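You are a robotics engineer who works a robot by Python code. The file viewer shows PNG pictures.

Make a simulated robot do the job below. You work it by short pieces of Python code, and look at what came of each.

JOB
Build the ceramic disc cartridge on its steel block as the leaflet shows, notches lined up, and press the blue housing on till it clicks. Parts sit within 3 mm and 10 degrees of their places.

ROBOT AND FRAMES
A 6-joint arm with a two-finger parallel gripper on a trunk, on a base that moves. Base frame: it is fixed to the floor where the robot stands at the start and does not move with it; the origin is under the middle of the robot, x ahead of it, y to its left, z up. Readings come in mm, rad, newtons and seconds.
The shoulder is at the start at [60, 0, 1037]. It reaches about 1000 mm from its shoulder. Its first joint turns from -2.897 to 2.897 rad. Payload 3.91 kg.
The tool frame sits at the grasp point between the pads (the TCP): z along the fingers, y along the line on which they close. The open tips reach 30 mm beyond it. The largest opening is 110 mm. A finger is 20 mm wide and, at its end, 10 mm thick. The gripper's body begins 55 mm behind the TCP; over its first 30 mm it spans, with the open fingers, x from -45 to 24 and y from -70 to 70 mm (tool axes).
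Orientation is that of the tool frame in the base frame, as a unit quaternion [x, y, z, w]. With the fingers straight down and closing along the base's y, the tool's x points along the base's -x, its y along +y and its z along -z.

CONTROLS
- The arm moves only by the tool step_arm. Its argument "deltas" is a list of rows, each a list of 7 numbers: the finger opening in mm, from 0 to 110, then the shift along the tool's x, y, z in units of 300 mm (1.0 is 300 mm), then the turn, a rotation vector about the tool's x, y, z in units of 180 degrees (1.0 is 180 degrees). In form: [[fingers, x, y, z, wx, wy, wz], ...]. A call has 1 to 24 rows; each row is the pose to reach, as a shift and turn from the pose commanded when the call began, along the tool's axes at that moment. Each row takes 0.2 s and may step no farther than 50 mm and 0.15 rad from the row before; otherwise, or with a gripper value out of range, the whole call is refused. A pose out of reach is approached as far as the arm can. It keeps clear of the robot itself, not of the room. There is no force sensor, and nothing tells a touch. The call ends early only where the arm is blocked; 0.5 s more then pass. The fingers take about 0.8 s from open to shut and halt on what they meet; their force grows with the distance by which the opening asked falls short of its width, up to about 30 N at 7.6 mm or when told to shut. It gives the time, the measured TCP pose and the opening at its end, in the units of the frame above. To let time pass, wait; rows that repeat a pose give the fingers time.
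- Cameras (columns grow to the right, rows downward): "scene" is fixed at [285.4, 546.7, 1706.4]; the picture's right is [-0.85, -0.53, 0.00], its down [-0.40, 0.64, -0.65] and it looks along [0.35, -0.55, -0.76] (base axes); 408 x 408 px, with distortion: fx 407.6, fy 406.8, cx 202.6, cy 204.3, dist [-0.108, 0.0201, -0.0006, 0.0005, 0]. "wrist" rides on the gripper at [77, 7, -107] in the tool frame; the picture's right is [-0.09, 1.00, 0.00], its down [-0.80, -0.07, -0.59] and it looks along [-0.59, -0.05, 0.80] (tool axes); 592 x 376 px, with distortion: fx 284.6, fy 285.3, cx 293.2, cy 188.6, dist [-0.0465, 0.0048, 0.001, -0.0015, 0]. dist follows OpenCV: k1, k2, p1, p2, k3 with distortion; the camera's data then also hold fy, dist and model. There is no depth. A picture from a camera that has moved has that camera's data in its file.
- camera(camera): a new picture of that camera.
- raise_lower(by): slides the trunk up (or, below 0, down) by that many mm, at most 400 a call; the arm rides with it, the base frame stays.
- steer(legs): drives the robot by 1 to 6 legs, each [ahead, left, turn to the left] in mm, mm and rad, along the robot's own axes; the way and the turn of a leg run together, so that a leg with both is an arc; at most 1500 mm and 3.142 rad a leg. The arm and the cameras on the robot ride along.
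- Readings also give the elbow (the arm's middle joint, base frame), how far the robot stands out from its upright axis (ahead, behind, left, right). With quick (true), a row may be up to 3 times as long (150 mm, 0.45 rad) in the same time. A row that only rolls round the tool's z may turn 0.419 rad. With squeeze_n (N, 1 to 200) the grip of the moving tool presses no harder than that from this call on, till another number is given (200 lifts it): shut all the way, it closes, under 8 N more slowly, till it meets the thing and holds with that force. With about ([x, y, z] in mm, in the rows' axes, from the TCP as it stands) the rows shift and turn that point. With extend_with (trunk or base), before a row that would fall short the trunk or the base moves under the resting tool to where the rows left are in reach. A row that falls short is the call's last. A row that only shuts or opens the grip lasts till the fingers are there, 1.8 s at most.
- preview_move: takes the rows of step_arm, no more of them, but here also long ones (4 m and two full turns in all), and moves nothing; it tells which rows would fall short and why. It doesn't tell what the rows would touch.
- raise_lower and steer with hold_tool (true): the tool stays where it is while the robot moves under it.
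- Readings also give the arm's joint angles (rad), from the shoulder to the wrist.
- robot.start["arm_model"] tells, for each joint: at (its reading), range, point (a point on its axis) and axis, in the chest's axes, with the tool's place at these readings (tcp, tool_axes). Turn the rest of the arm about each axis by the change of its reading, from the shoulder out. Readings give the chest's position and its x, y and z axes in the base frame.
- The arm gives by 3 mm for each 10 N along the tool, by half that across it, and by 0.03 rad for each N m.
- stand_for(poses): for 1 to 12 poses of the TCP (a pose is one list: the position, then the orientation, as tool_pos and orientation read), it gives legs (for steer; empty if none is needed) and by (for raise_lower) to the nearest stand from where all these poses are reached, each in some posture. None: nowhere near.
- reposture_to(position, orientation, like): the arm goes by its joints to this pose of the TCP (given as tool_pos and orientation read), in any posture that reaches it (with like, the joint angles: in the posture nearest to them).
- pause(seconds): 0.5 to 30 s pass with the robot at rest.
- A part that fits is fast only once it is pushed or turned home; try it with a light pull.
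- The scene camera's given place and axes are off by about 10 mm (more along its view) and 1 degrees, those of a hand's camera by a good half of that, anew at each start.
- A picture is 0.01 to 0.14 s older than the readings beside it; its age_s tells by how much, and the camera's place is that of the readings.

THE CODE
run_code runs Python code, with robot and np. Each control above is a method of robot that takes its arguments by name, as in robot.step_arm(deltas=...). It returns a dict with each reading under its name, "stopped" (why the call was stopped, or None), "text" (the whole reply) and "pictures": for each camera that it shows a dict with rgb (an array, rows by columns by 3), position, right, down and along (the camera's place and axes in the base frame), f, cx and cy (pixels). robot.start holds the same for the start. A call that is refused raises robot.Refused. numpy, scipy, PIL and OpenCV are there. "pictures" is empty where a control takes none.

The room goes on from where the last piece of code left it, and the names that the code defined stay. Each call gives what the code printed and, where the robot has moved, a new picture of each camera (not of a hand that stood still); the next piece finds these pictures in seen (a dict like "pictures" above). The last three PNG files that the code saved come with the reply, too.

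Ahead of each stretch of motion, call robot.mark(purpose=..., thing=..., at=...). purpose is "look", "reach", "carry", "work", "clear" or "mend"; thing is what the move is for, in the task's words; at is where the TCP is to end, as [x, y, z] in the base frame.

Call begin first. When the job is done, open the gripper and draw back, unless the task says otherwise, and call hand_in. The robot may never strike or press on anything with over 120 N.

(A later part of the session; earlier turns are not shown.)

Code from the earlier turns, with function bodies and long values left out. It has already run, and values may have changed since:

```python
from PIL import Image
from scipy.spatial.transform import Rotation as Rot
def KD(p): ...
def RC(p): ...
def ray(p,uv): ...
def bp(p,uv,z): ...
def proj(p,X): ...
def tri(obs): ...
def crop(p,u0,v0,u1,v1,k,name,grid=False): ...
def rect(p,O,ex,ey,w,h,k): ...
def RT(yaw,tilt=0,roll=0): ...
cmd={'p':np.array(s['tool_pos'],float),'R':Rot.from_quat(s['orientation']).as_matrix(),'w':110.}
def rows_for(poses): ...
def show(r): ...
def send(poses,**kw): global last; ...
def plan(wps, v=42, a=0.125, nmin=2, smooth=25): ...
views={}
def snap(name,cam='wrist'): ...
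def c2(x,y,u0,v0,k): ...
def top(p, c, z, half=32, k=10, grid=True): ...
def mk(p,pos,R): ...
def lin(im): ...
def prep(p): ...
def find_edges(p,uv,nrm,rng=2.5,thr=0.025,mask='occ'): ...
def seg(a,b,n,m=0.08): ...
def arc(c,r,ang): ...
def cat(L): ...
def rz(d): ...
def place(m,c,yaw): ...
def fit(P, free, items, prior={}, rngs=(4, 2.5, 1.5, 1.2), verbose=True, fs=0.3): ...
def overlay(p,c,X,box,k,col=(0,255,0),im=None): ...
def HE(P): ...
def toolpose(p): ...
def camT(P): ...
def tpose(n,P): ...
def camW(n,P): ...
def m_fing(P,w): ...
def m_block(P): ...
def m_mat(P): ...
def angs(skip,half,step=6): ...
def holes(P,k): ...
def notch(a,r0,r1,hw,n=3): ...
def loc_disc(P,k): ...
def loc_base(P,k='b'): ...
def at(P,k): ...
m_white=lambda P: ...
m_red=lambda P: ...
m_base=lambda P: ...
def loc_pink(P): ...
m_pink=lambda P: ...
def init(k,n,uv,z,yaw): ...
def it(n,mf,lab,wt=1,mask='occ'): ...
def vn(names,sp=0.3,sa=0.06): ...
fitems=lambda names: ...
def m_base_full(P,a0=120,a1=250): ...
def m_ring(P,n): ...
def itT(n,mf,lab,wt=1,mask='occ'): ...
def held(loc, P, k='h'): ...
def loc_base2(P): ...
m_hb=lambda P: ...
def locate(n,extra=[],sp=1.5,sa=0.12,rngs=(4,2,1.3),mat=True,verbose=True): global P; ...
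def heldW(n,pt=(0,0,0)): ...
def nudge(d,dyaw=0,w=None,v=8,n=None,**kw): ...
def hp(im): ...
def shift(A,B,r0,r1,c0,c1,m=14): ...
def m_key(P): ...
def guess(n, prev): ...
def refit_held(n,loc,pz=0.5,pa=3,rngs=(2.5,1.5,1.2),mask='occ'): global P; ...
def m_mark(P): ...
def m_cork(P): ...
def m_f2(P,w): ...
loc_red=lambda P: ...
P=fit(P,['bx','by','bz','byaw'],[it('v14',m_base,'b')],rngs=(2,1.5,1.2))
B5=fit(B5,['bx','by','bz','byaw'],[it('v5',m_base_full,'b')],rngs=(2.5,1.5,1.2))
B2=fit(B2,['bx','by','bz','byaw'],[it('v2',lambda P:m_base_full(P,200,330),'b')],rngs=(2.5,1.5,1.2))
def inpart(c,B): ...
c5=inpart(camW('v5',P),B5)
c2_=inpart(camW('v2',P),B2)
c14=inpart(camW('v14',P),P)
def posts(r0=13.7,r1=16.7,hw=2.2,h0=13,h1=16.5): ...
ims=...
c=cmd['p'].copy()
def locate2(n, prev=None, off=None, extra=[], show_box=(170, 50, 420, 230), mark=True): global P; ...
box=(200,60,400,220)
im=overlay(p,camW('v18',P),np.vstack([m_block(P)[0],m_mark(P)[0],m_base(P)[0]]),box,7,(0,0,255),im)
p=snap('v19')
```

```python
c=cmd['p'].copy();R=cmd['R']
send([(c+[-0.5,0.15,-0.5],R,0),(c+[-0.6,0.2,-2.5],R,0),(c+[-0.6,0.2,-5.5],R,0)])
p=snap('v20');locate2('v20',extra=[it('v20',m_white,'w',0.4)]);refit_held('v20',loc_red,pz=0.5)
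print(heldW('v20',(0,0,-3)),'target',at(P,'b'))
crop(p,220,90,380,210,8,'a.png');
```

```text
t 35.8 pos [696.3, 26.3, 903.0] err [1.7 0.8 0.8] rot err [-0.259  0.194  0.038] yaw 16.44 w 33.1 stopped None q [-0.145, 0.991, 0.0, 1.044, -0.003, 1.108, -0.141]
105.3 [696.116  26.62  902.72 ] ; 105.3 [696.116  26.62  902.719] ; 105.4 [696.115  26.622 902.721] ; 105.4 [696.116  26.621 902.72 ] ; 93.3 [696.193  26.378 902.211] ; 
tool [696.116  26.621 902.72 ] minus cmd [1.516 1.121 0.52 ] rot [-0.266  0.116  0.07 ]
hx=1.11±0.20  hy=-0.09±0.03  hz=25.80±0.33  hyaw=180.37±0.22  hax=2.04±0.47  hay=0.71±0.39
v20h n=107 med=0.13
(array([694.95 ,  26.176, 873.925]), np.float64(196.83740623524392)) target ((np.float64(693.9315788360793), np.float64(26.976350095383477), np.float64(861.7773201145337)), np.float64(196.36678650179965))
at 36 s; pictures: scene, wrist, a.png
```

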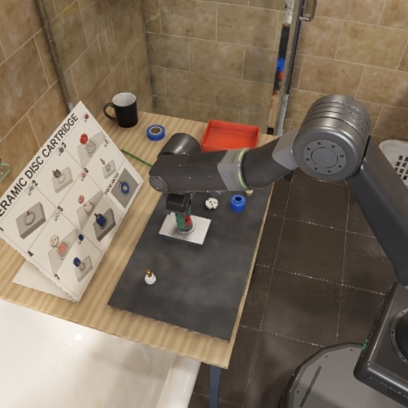

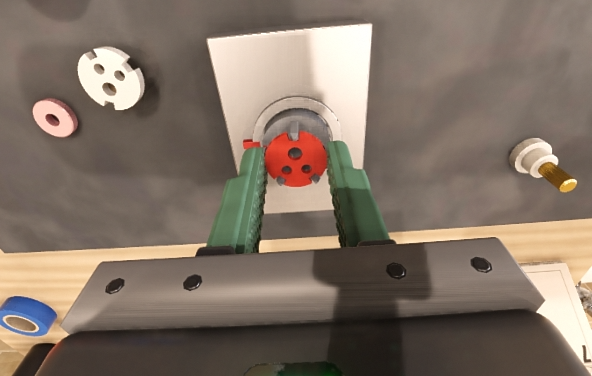

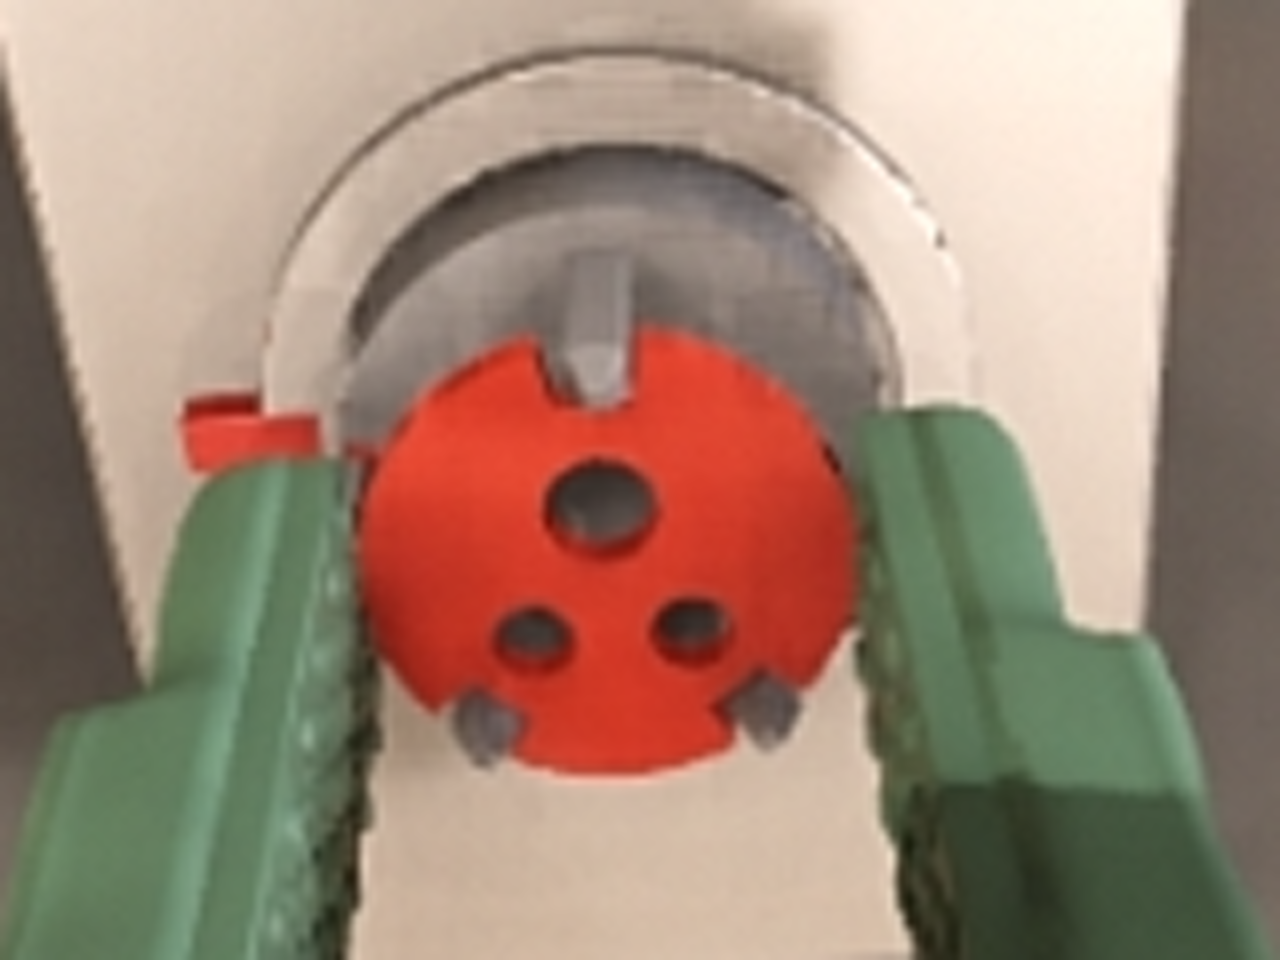

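```python
c=cmd['p'].copy();R=cmd['R']
send([(c+[-0.5,0.3,-2],R,0),(c+[-0.8,0.4,-5.5],R,0),(c+[-0.8,0.4,-8.8],R,0),(c+[-0.8,0.4,-10.5],R,0)])
p=snap('v21');locate2('v21',extra=[it('v21',m_white,'w',0.4)],mark=False);refit_held('v21',loc_red,pz=0.5)
print(heldW('v21',(0,0,-3)),'target',at(P,'b'))
crop(p,220,90,380,210,8,'a.png');
```

```text
t 37.0 pos [694.6, 27.8, 892.5] err [0.8 1.9 0.8] rot err [-0.243  0.081  0.038] yaw 16.44 w 33.1 stopped None q [-0.147, 1.002, 0.0, 1.052, -0.002, 1.086, -0.141]
82.7 [694.718  27.603 893.246] ; 83.2 [694.784  27.61  893.232] ; 54.0 [693.491  27.169 893.89 ] ; 83.2 [694.786  27.614 893.23 ] ; 56.5 [693.856  27.301 893.691] ; 
tool [694.786  27.614 893.23 ] minus cmd [0.986 1.714 1.53 ] rot [-0.186  0.122  0.078]
hx=1.10±0.19  hy=-0.06±0.03  hz=25.86±0.33  hyaw=180.10±0.21  hax=2.12±0.47  hay=0.08±0.43
v21h n=104 med=0.14
(array([693.648,  27.252, 864.377]), np.float64(196.57447975682808)) target ((np.float64(693.9315788360793), np.float64(26.976350095383477), np.float64(861.7773201145337)), np.float64(196.36678650179965))
at 37 s; pictures: scene, wrist, a.png
```

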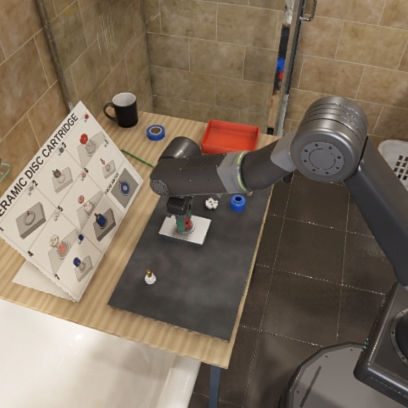

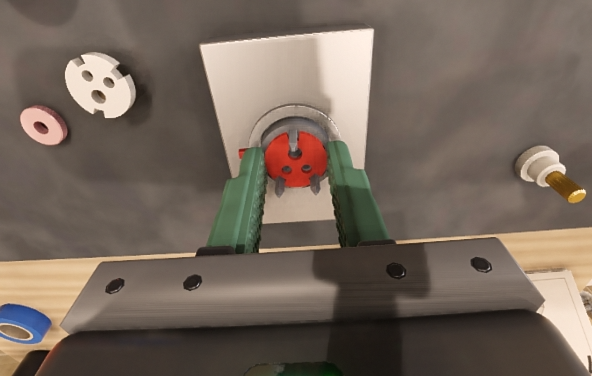

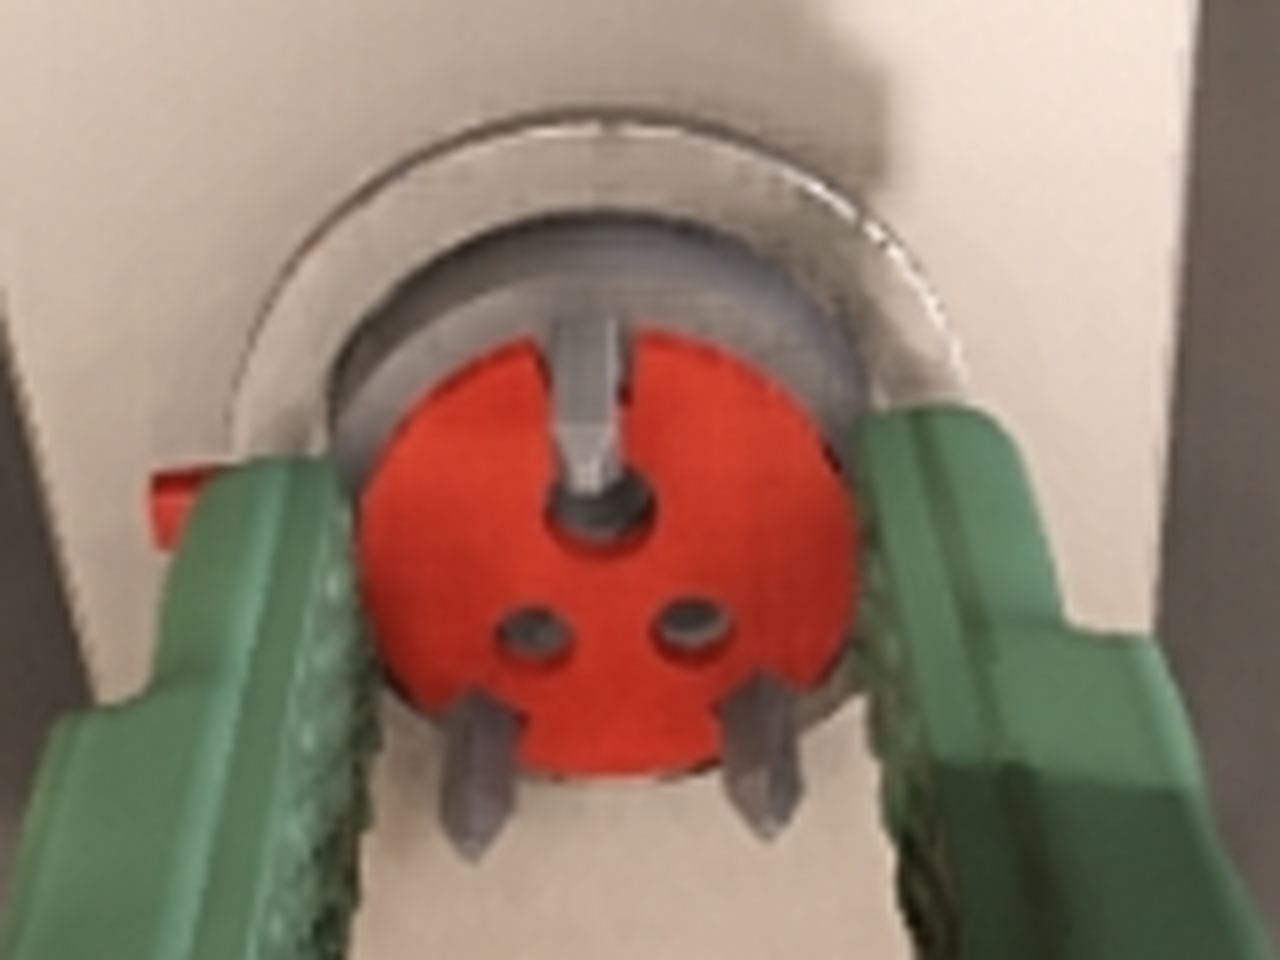

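```python
c=cmd['p'].copy();R=cmd['R']
send([(c+[0,0,-1.0],R,0),(c+[0,0,-1.0],R,47)])
robot.mark(purpose="clear",thing="red seal",at=[694,27,921])
send(plan([(c+[0,0,29],R,47)],v=18))
p=snap('v22')
robot.mark(purpose="reach",thing="white ceramic disc",at=[680.8,-84,900])
send(plan([((686,-45,922),RT(2),47),((680,-83,912),RT(-5),47),((680,-84.5,897),RT(-5),47)],v=32,smooth=12))
p=snap('v23')
crop(views['v22'],220,70,380,200,7,'a.png');crop(p,200,60,400,220,6,'b.png');
```

```text
t 37.9 pos [694.8, 25.8, 890.8] err [ 1.  -0.1  0.1] rot err [-0.146  0.21   0.038] yaw 16.44 w 47.3 stopped None q [-0.145, 1.005, 0.0, 1.052, -0.002, 1.086, -0.141]
t 39.1 pos [695.8, 27.7, 921.6] err [2.  1.8 0.9] rot err [-0.243  0.081  0.038] yaw 16.44 w 47.3 stopped None q [-0.145, 0.963, 0.0, 1.04, -0.002, 1.138, -0.141]
t 40.9 pos [680.4, -83.8, 896.7] err [ 0.4  0.7 -0.3] rot err [0.    0.    0.071] yaw -4.93 w 47.3 stopped None q [0.03, 0.977, 0.0, 1.091, -0.002, 1.072, 0.056]
at 41 s; pictures: scene, wrist, a.png, b.png
```

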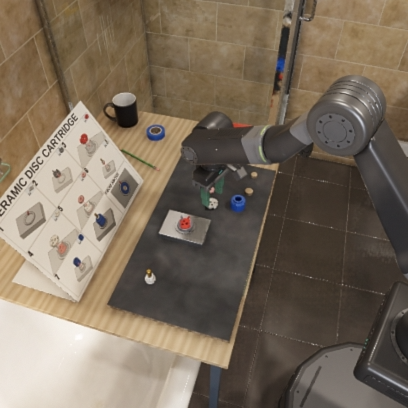

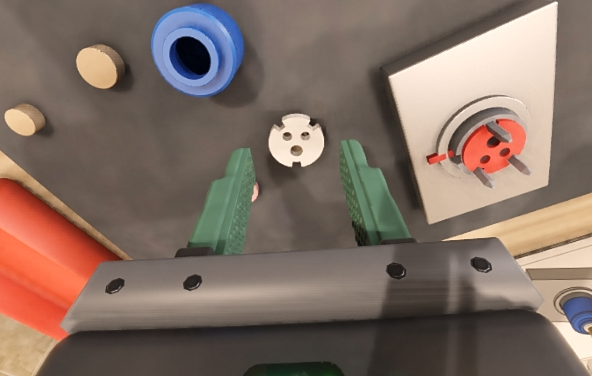

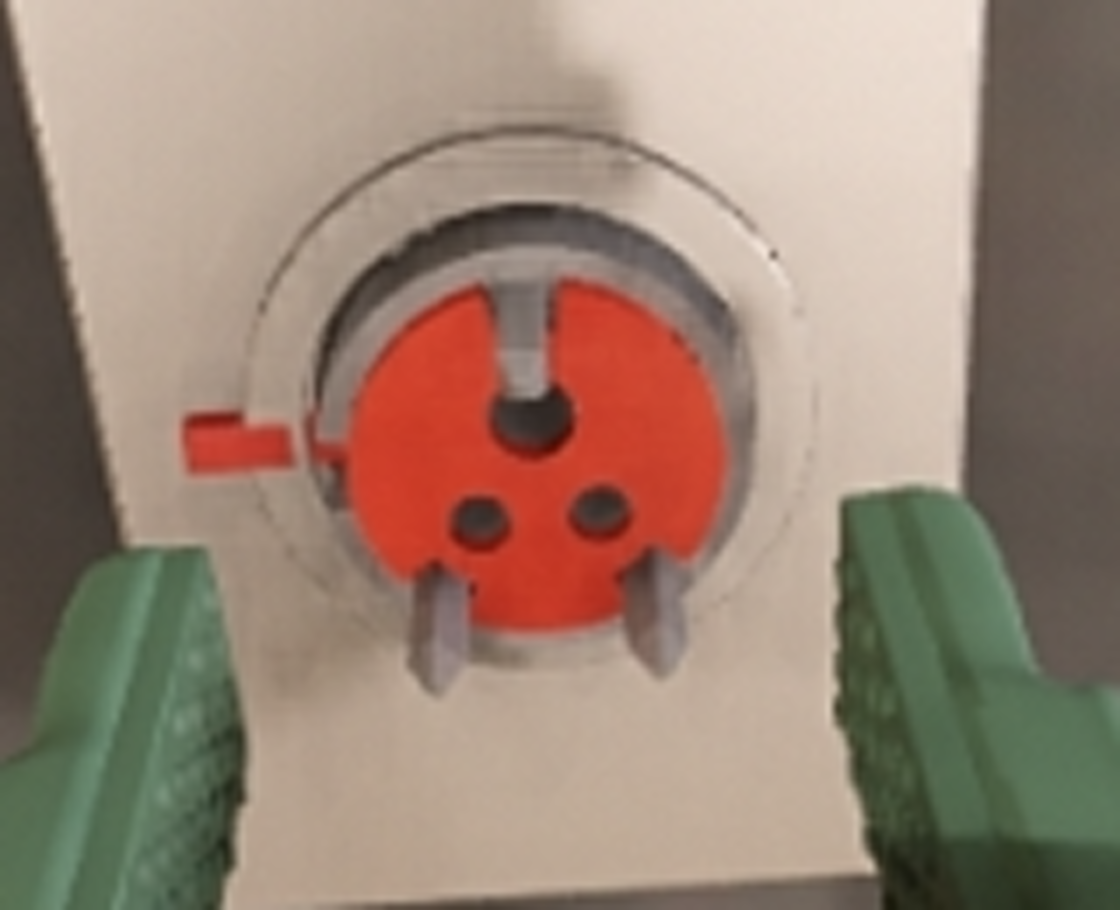

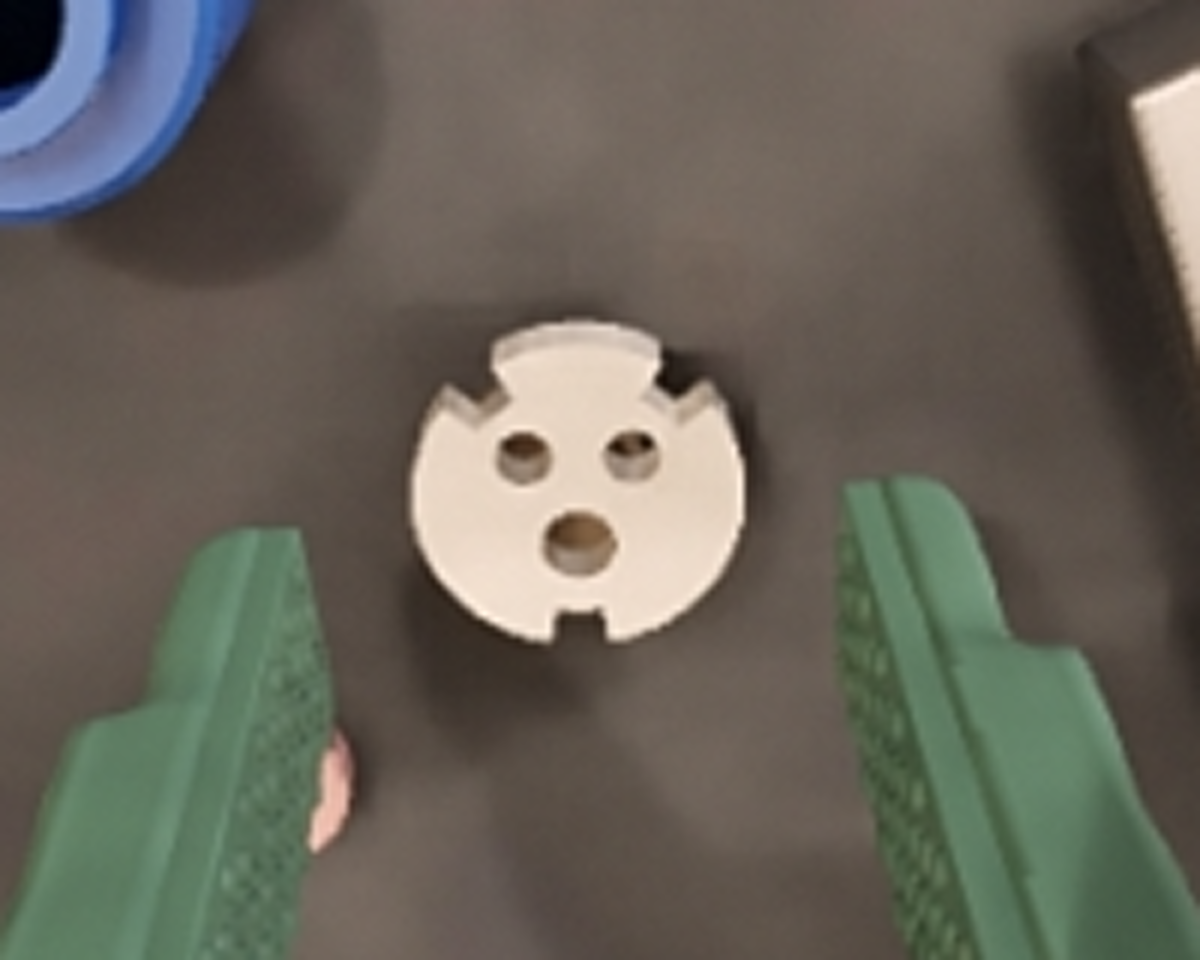

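```python
locate2('v22',extra=[it('v22',m_white,'w',0.4)]);locate2('v23',extra=[it('v23',m_white,'w',1)])
S=dict(P,r_x=693.7,r_y=27,r_z=864.8,r_yaw=196.4)
S=fit(S,['r_x','r_y','r_z','r_yaw'],[it(n,m_red,'r') for n in('v22','v23')],rngs=(2,1.5,1.2))
P=fit(P,['bx','by'],[it(n,lambda P:arc(at(P,'b')[0],20,np.arange(130,262,4)),'b') for n in('v22',)]+[it('v23',lambda P:arc(at(P,'b')[0],20,np.arange(170,270,4)),'b')],rngs=(1.2,1))
Q=fit(P,['wx','wy','wz','wyaw'],[it(n,m_white,'w') for n in('v18','v22','v23','v1')],rngs=(1.5,1.2))
P['wt']=6
P=fit(P,['wt'],[it('v23',lambda P:arc((P['wx'],P['wy'],P['wz']-P['wt']),P['wr'],171.3+np.arange(-24,25,4)),'w')],rngs=(1.2,1))
Image.fromarray(overlay(views['v23'],camW('v23',P),np.vstack([m_red(S)[0],m_base(P)[0][:60]]),(420,85,550,205),8)).save('a.png')
```

```text
122.5 [694.633  26.964 921.09 ] ; 122.5 [694.633  26.964 921.09 ] ; 122.5 [694.63   26.962 921.08 ] ; 122.5 [694.633  26.964 921.09 ] ; 122.5 [694.632  26.964 921.09 ] ; 
tool [694.632  26.964 921.09 ] minus cmd [ 14.632 111.464  24.09 ] rot [-0.174  0.164 21.476]
189.1 [680.429 -84.291 897.074] ; 189.1 [680.429 -84.291 897.074] ; 189.1 [680.426 -84.286 897.075] ; 189.2 [680.427 -84.287 897.076] ; 189.1 [680.426 -84.287 897.076] ; 
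tool [680.427 -84.287 897.076] minus cmd [0.427 0.213 0.076] rot [-0.158  0.086  0.154]
r_x=693.15±0.05  r_y=27.21±0.04  r_z=865.50±0.07  r_yaw=196.33±0.15
v22r n=123 med=0.20 | v23r n=121 med=0.15
bx=693.95±0.04  by=27.52±0.06
v22b n=31 med=0.22 | v23b n=25 med=0.18
wx=680.72±0.02  wy=-84.02±0.02  wz=847.55±0.04  wyaw=-8.83±0.11
v18w n=125 med=0.15 | v22w n=125 med=0.13 | v23w n=125 med=0.17 | v1w n=124 med=0.09
wt=5.57±0.14
v23w n=13 med=0.05
at 41 s; pictures: a.png
```

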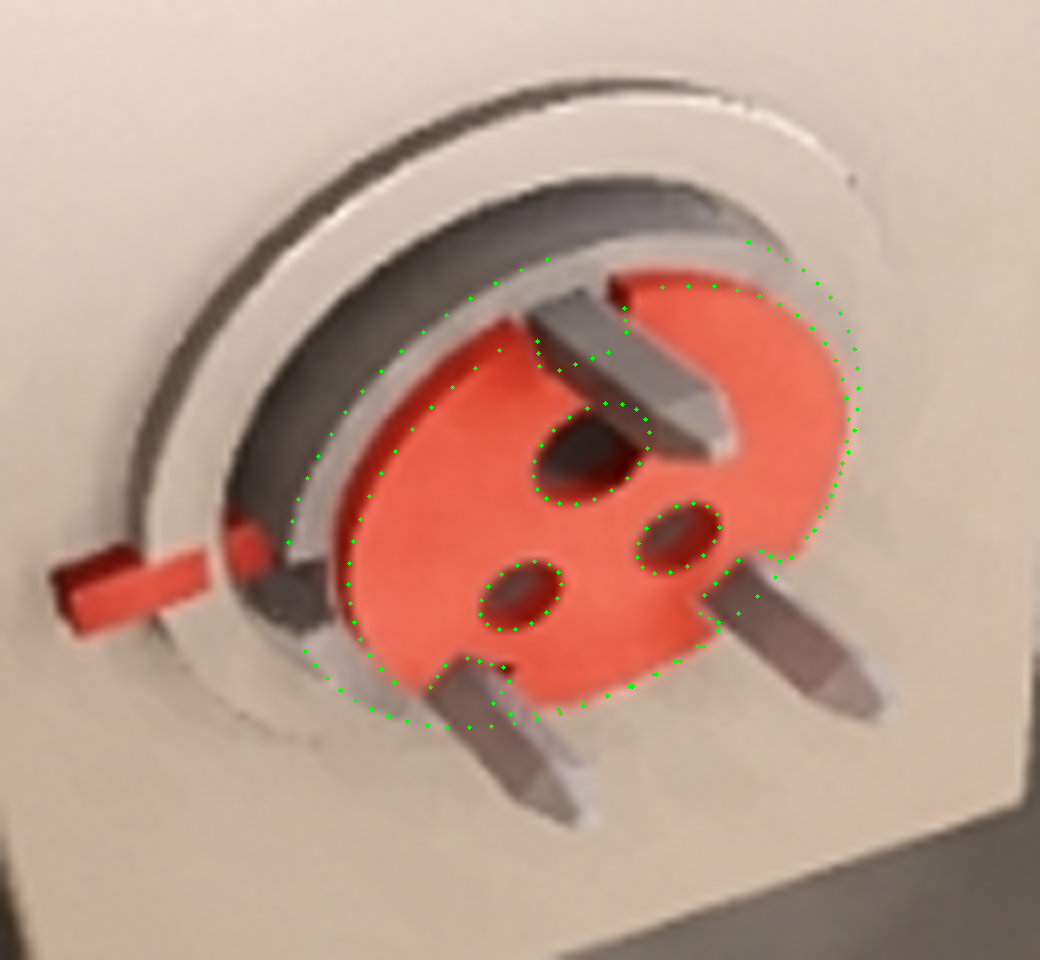

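```python
robot.mark(purpose="reach",thing="white ceramic disc",at=[680.7,-84,872.2])
send(plan([((680.1,-84.5,871.7),RT(-5.2),47)],v=12))
p=snap('v24');locate2('v24',extra=[it('v24',m_white,'w',1)])
pos,R=tpose('v24',P);print('disc in tool',R.T@(np.array(at(P,'w')[0])-pos))
Image.fromarray(overlay(p,camW('v24',P),m_white(P)[0],(220,110,380,220),8)).save('a.png')
print(robot.preview_move(deltas=rows_for(plan([((685,-50,925),RT(-60),47),((694,27,915),RT(-160),47)])))['text'])
```

```text
t 42.0 pos [681.9, -83.7, 872.9] err [1.8 0.8 1.2] rot err [-0.12  -0.109  0.271] yaw -4.93 w 47.3 stopped None q [0.03, 1.014, 0.0, 1.098, -0.002, 1.028, 0.056]
148.7 [681.107 -84.027 872.376] ; 148.7 [681.107 -84.027 872.376] ; 148.9 [681.102 -84.023 872.382] ; 148.7 [681.107 -84.027 872.376] ; 148.7 [681.107 -84.027 872.377] ; 
tool [681.102 -84.023 872.382] minus cmd [1.002 0.477 0.682] rot [-0.2    0.027  0.404]
disc in tool [ 0.335  0.086 24.866]
every row is in reach
at 42 s; pictures: scene, wrist, a.png
```

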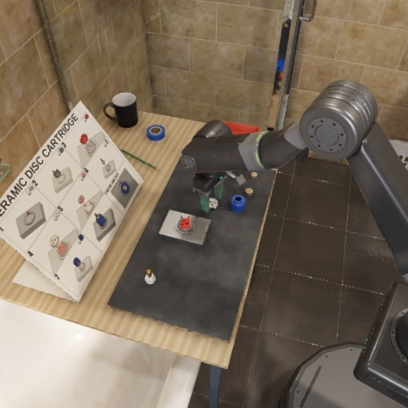

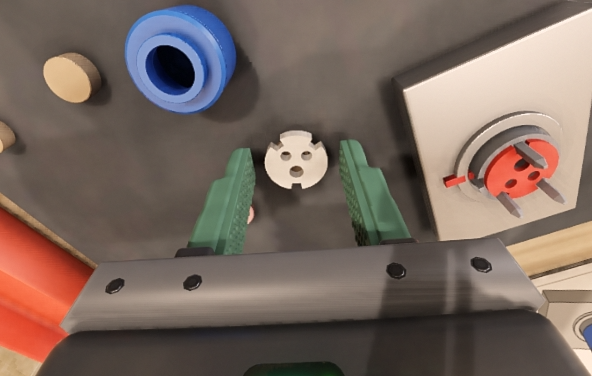

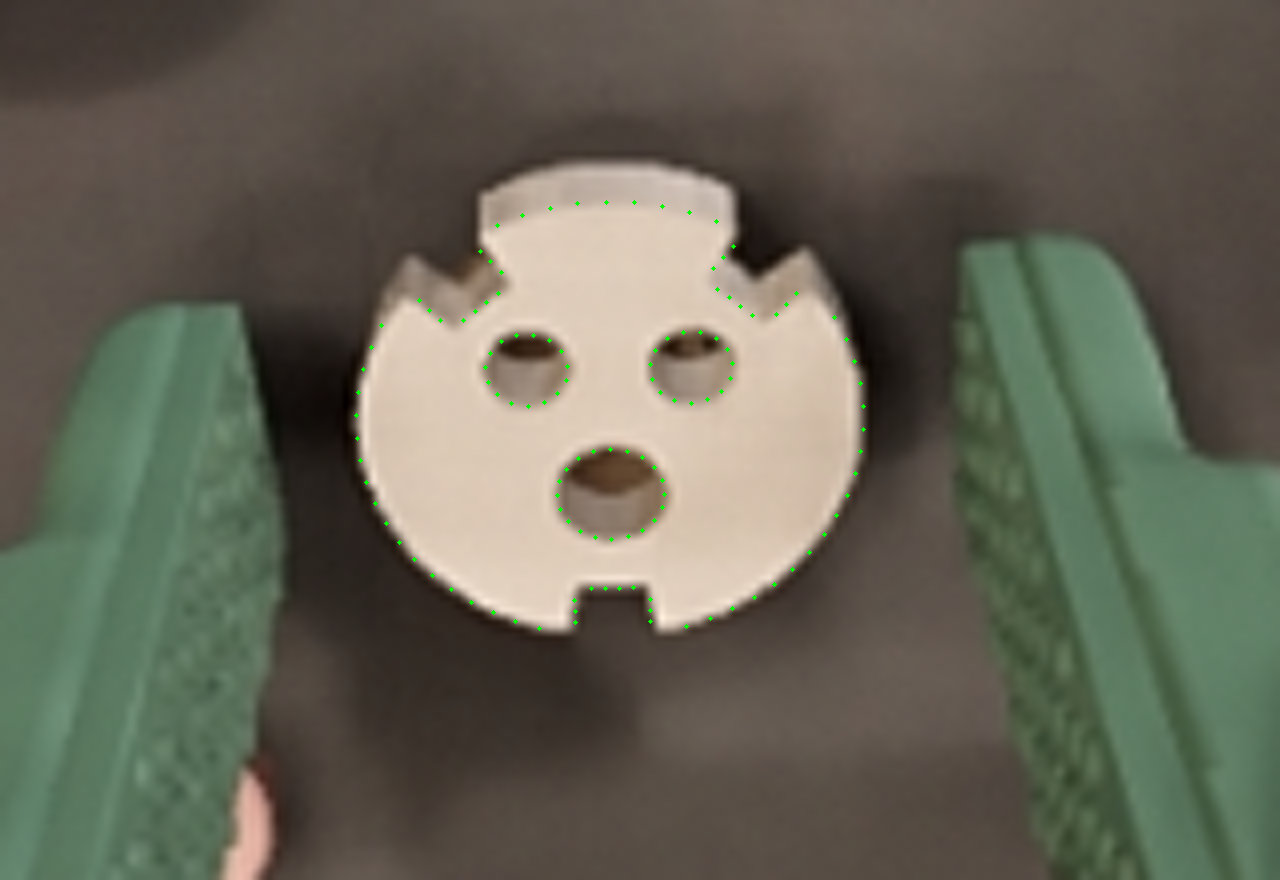

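```python
send([(cmd['p'],cmd['R'],0)],squeeze_n=12)
p=snap('v25')
loc_white=lambda P:loc_disc(P,'w')
P.update(hx=0.3,hy=0,hz=24.9,hyaw=-4,hax=0,hay=0);refit_held('v25',loc_white,pz=0.5)
Image.fromarray(overlay(p,camT(P),held(loc_white(P),P)[0],(220,110,380,220),8)).save('a.png')
```

```text
t 43.2 pos [682.4, -83.5, 872.6] err [2.3 1.  0.9] rot err [-0.104  0.234 -0.187] yaw -5.39 w 33.4 stopped None q [0.03, 1.016, 0.0, 1.093, -0.002, 1.033, 0.066]
hx=-0.28±0.23  hy=-0.09±0.04  hz=24.64±0.38  hyaw=-3.25±0.23  hax=0.07±0.41  hay=0.19±0.39
v25h n=107 med=0.19
at 43 s; pictures: scene, wrist, a.png
```

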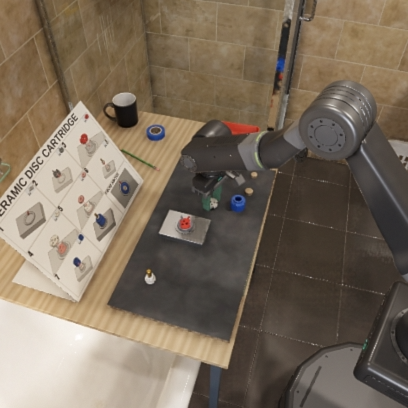

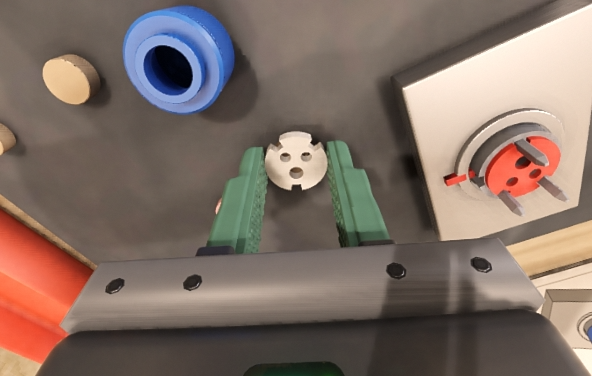

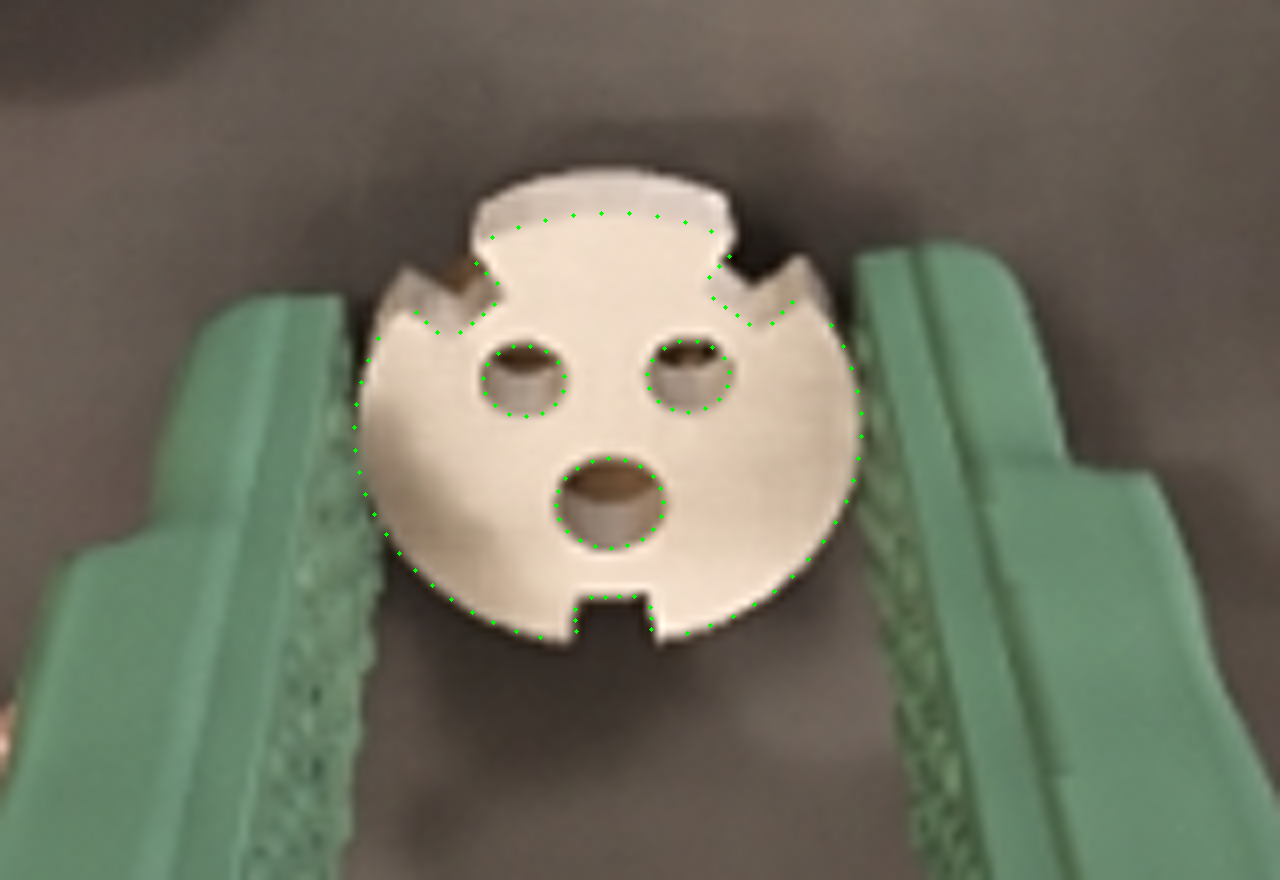

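```python
robot.mark(purpose="carry",thing="white ceramic disc",at=[694,27.4,896])
c=cmd['p'].copy()
pl=plan([(c+[0,0,25],RT(-12),0),((684,-60,922),RT(-55),0),((692,15,927),RT(-140),0),((693.2,25.8,922),RT(-158),0),((693.2,25.8,914),RT(-160.4),0)],v=25,a=0.143,smooth=10)
print(len(pl),robot.preview_move(deltas=rows_for(pl))['text'])
send(pl)
p=snap('v26');locate2('v26');refit_held('v26',loc_white,pz=0.3)
print(heldW('v26',(0,0,-5.8)),'target',at(P,'b'))
box=(200,60,400,220);im=overlay(p,camT(P),held(loc_white(P),P)[0],box,7);im=overlay(p,camW('v26',P),np.vstack([m_block(P)[0],m_mark(P)[0],m_base(P)[0][:60]]),box,7,(0,0,255),im);Image.fromarray(im).save('a.png')
```

```text
21 every row is in reach
t 47.9 pos [694.5, 25.9, 914.4] err [1.3 0.1 0.4] rot err [0.   0.   0.21] yaw -160.19 w 33.4 stopped None q [-0.145, 0.972, 0.0, 1.045, 0.0, 1.122, 2.941]
74.5 [695.317  27.073 914.776] ; 74.6 [695.325  27.073 914.76 ] ; 63.6 [694.469  26.782 913.813] ; 74.7 [695.315  27.076 914.774] ; 74.6 [695.323  27.073 914.762] ; 
tool [695.315  27.076 914.774] minus cmd [2.115 1.276 0.774] rot [ 0.189 -0.043  0.094]
hx=-0.23±0.14  hy=-0.07±0.03  hz=24.72±0.23  hyaw=-3.20±0.24  hax=0.52±0.45  hay=0.95±0.32
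v26h n=119 med=0.18
(array([695.203,  27.147, 884.258]), np.float64(196.4930240715249)) target ((np.float64(693.9546877985912), np.float64(27.5237553729331), np.float64(861.7773201145337)), np.float64(196.36678650179965))
at 48 s; pictures: scene, wrist, a.png
```

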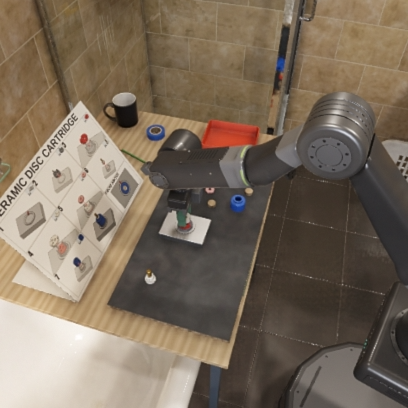

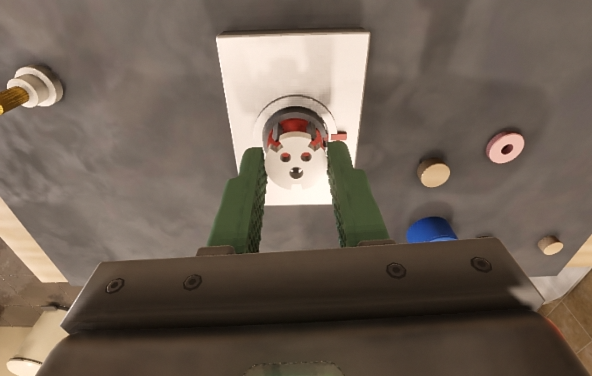

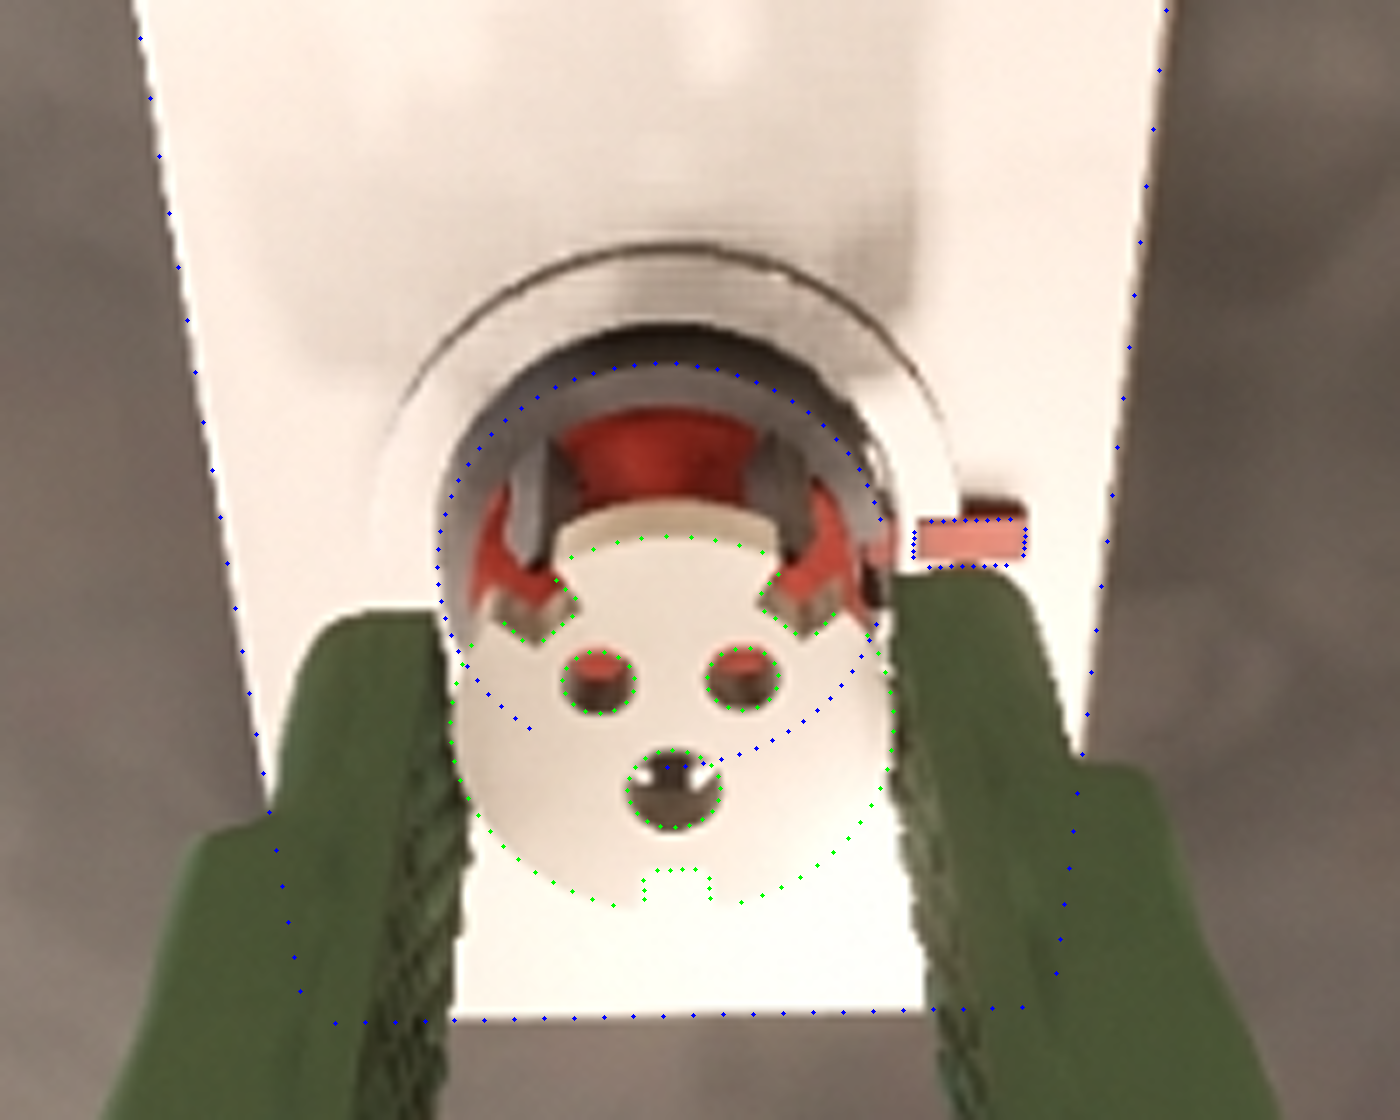

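```python
c=cmd['p'].copy();R=cmd['R']
send([(c+[-0.7,0.1,-2],R,0),(c+[-0.9,0.15,-4.2],R,0),(c+[-0.9,0.15,-5.5],R,0)])
p=snap('v27');locate2('v27');refit_held('v27',loc_white,pz=0.3)
print(heldW('v27',(0,0,-5.8)),'target',at(P,'b'))
crop(p,220,90,380,210,8,'a.png');
```

```text
t 48.6 pos [694.6, 27.6, 908.4] err [ 2.3   1.65 -0.1 ] rot err [0.113 0.02  0.21 ] yaw -160.19 w 33.4 stopped None q [-0.145, 0.977, 0.0, 1.049, 0.002, 1.114, 2.939]
58.9 [693.839  26.629 909.039] ; 58.8 [693.843  26.626 909.035] ; 62.7 [691.496  25.844 909.756] ; 58.8 [693.843  26.627 909.033] ; 71.6 [692.47   26.185 909.369] ; 
tool [692.47   26.185 909.369] minus cmd [0.17  0.235 0.869] rot [ 0.237 -0.027  0.23 ]
hx=-0.29±0.14  hy=-0.04±0.03  hz=24.75±0.23  hyaw=-2.85±0.23  hax=0.62±0.45  hay=0.53±0.33
v27h n=119 med=0.14
(array([692.269,  26.211, 878.824]), np.float64(196.98304589020893)) target ((np.float64(693.9546877985912), np.float64(27.5237553729331), np.float64(861.7773201145337)), np.float64(196.36678650179965))
at 49 s; pictures: scene, wrist, a.png
```

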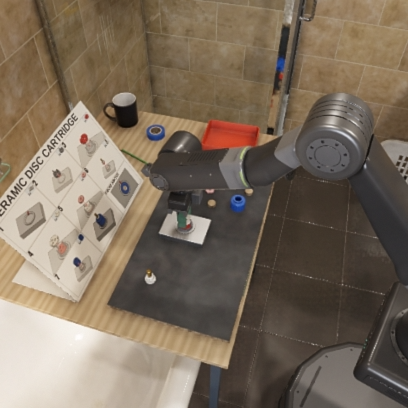

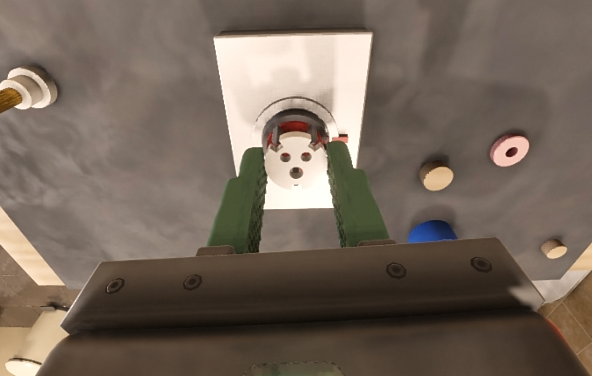

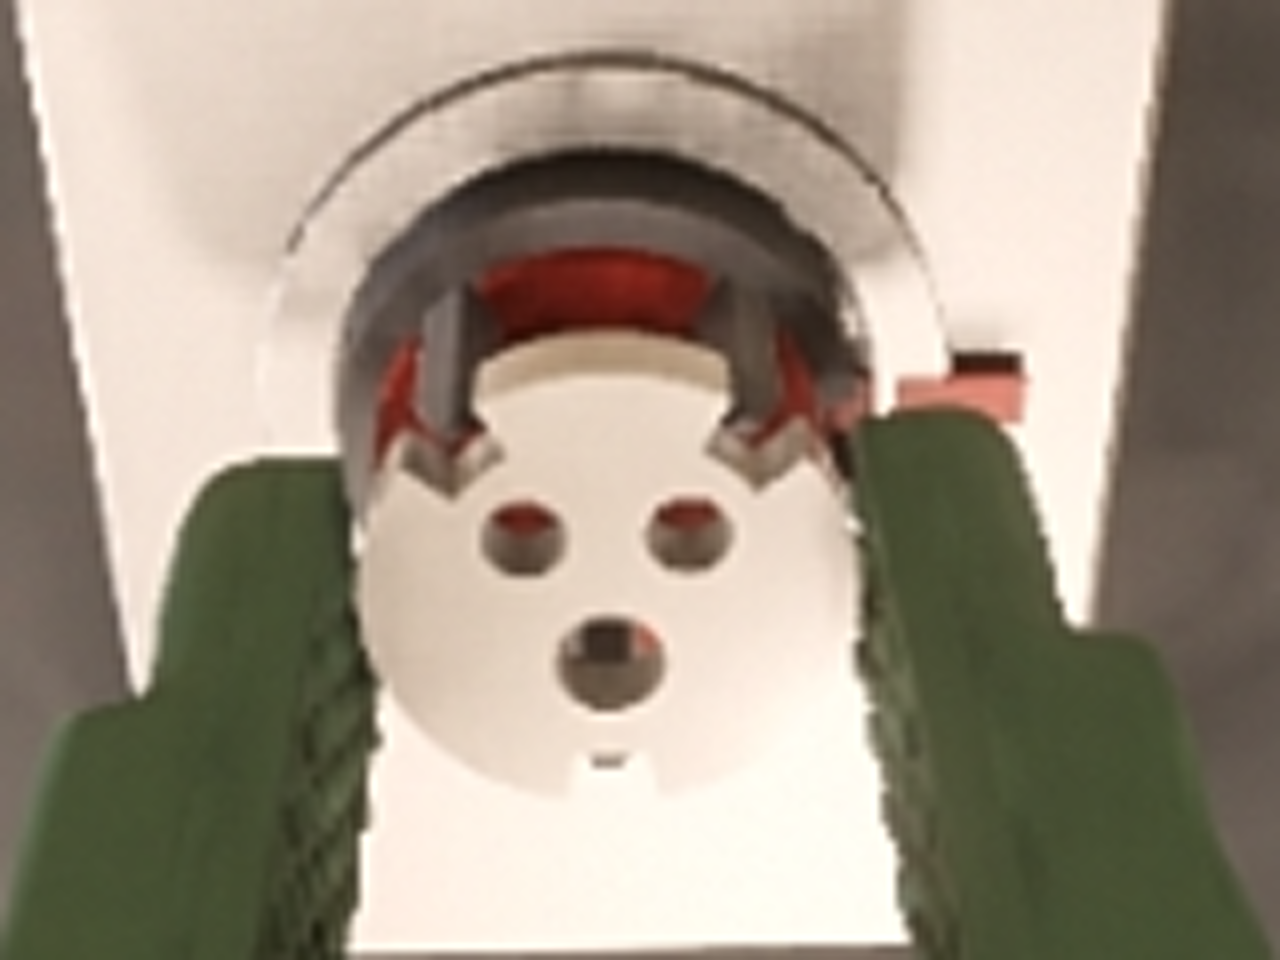

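```python
P.update(px=717.6,py=-131.5,pz=837)
P=fit(P,['px','py','pz','pr','ph'],[it(n,m_pink,'p') for n in('v1','v2','v18','v19','v21','v22')],rngs=(2.5,1.5,1.2))
def m_rim(P,n):
    c=camW(n,P)['position'];az=np.degrees(np.arctan2(c[1]-P['by'],c[0]-P['bx']))
    return arc(at(P,'b')[0],20,az+np.arange(-50,51,4))
for n in('v26','v27'):
    locate2(n,extra=[it(n,m_pink,'p',1.0),it(n,m_cork,'c',0.5)],mark=(n=='v26'))
    Q=fit(P,['bx','by'],[it(n,lambda P:m_rim(P,n),'rim')],rngs=(1.5,1.2))
print(heldW('v27',(0,0,-5.8)))
p=views['v27'];c=camW('v27',P);im=overlay(p,c,np.vstack([m_block(P)[0],m_mark(P)[0],m_pink(P)[0],m_rim(P,'v27')[0]]),(200,20,540,220),5,(0,0,255));Image.fromarray(im).save('a.png')
```

```text
px=717.70±0.05  py=-131.69±0.06  pz=836.93±0.08  pr=12.73±0.02  ph=4.21±0.04
v1p n=58 med=0.12 | v2p n=58 med=0.12 | v18p n=58 med=0.14 | v19p n=58 med=0.17 | v21p n=58 med=0.23 | v22p n=58 med=0.16
120.6 [695.319  27.207 914.377] ; 120.8 [695.319  27.211 914.376] ; 100.8 [694.543  26.903 914.092] ; 120.6 [695.32   27.207 914.378] ; 120.8 [695.316  27.215 914.373] ; 
tool [695.319  27.211 914.376] minus cmd [3.019 1.261 5.876] rot [ 0.141  0.102 -0.005]
bx=693.93±0.05  by=27.31±0.09
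v26rim n=24 med=0.09
96.4 [693.882  26.657 909.09 ] ; 96.4 [693.882  26.658 909.089] ; 78.2 [692.732  25.963 909.13 ] ; 96.4 [693.882  26.657 909.09 ] ; 78.7 [692.732  25.96  909.132] ; 
tool [693.882  26.657 909.09 ] minus cmd [1.582 0.707 0.59 ] rot [0.199 0.083 0.282]
bx=693.99±0.09  by=29.37±0.11
v27rim n=19 med=0.34
(array([693.623,  26.663, 878.545]), np.float64(197.03487834965978))
at 49 s; pictures: a.png
```

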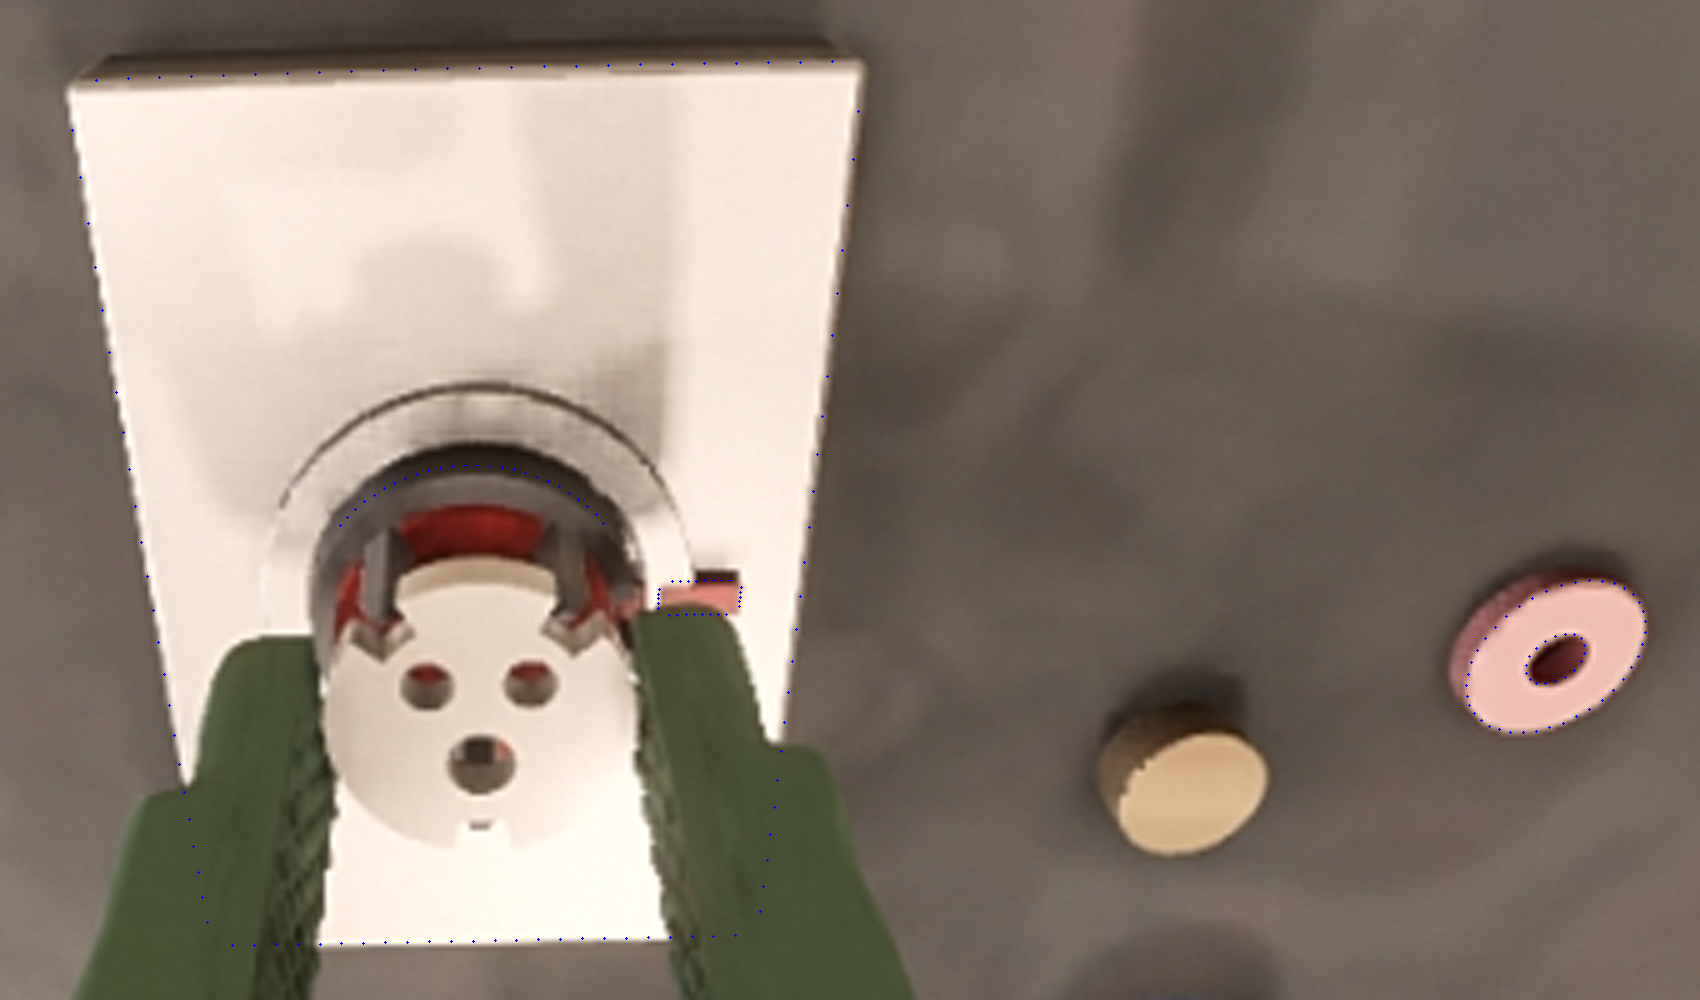

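```python
def rv(n,z,c=(694,27),half=(150,230),k=2.2): return rect(dict(camW(n,P),rgb=views[n]['rgb']),np.array([c[0]+half[0],c[1]+half[1],z]),np.array([0,-1.,0]),np.array([-1.,0,0]),2*half[1],2*half[0],k)
a=rv('v26',831.3);b=rv('v27',831.3);A,B=hp(a),hp(b)
for box in[(200,330,200,330),(330,430,230,350),(120,220,640,760),(200,280,680,820),(240,320,820,900),(330,400,700,800)]: print(box,shift(A,B,*box))
Image.fromarray(np.vstack([a,b])).save('a.png')
ims=[]
for n in('v26','v27'):
    c=inpart(camW(n,P),P)
    im=overlay(views[n],camW(n,P),np.vstack([m_mark(P)[0],m_rim(P,n)[0],arc((P['kx'],P['ky'],P['kz']),27,np.arange(-40,70,5))[0]]),(250,85,360,195),8,(0,0,255))
    ims.append(overlay(views[n],c,posts(13.6,16.8,2.1,14,18.3)[0],(250,85,360,195),8,(0,255,0),im))
Image.fromarray(np.hstack(ims)).save('b.png')
```

```text
(200, 330, 200, 330) (np.float64(-2.27), np.float64(2.27), 1.0)
(330, 430, 230, 350) (np.float64(-1.23), np.float64(-0.36), 0.95)
(120, 220, 640, 760) (np.float64(-1.35), np.float64(1.83), 1.0)
(200, 280, 680, 820) (np.float64(-0.44), np.float64(-0.1), 0.94)
(240, 320, 820, 900) (np.float64(-0.14), np.float64(-0.19), 0.99)
(330, 400, 700, 800) (np.float64(-0.36), np.float64(-0.45), 0.99)
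at 49 s; pictures: a.png, b.png
```

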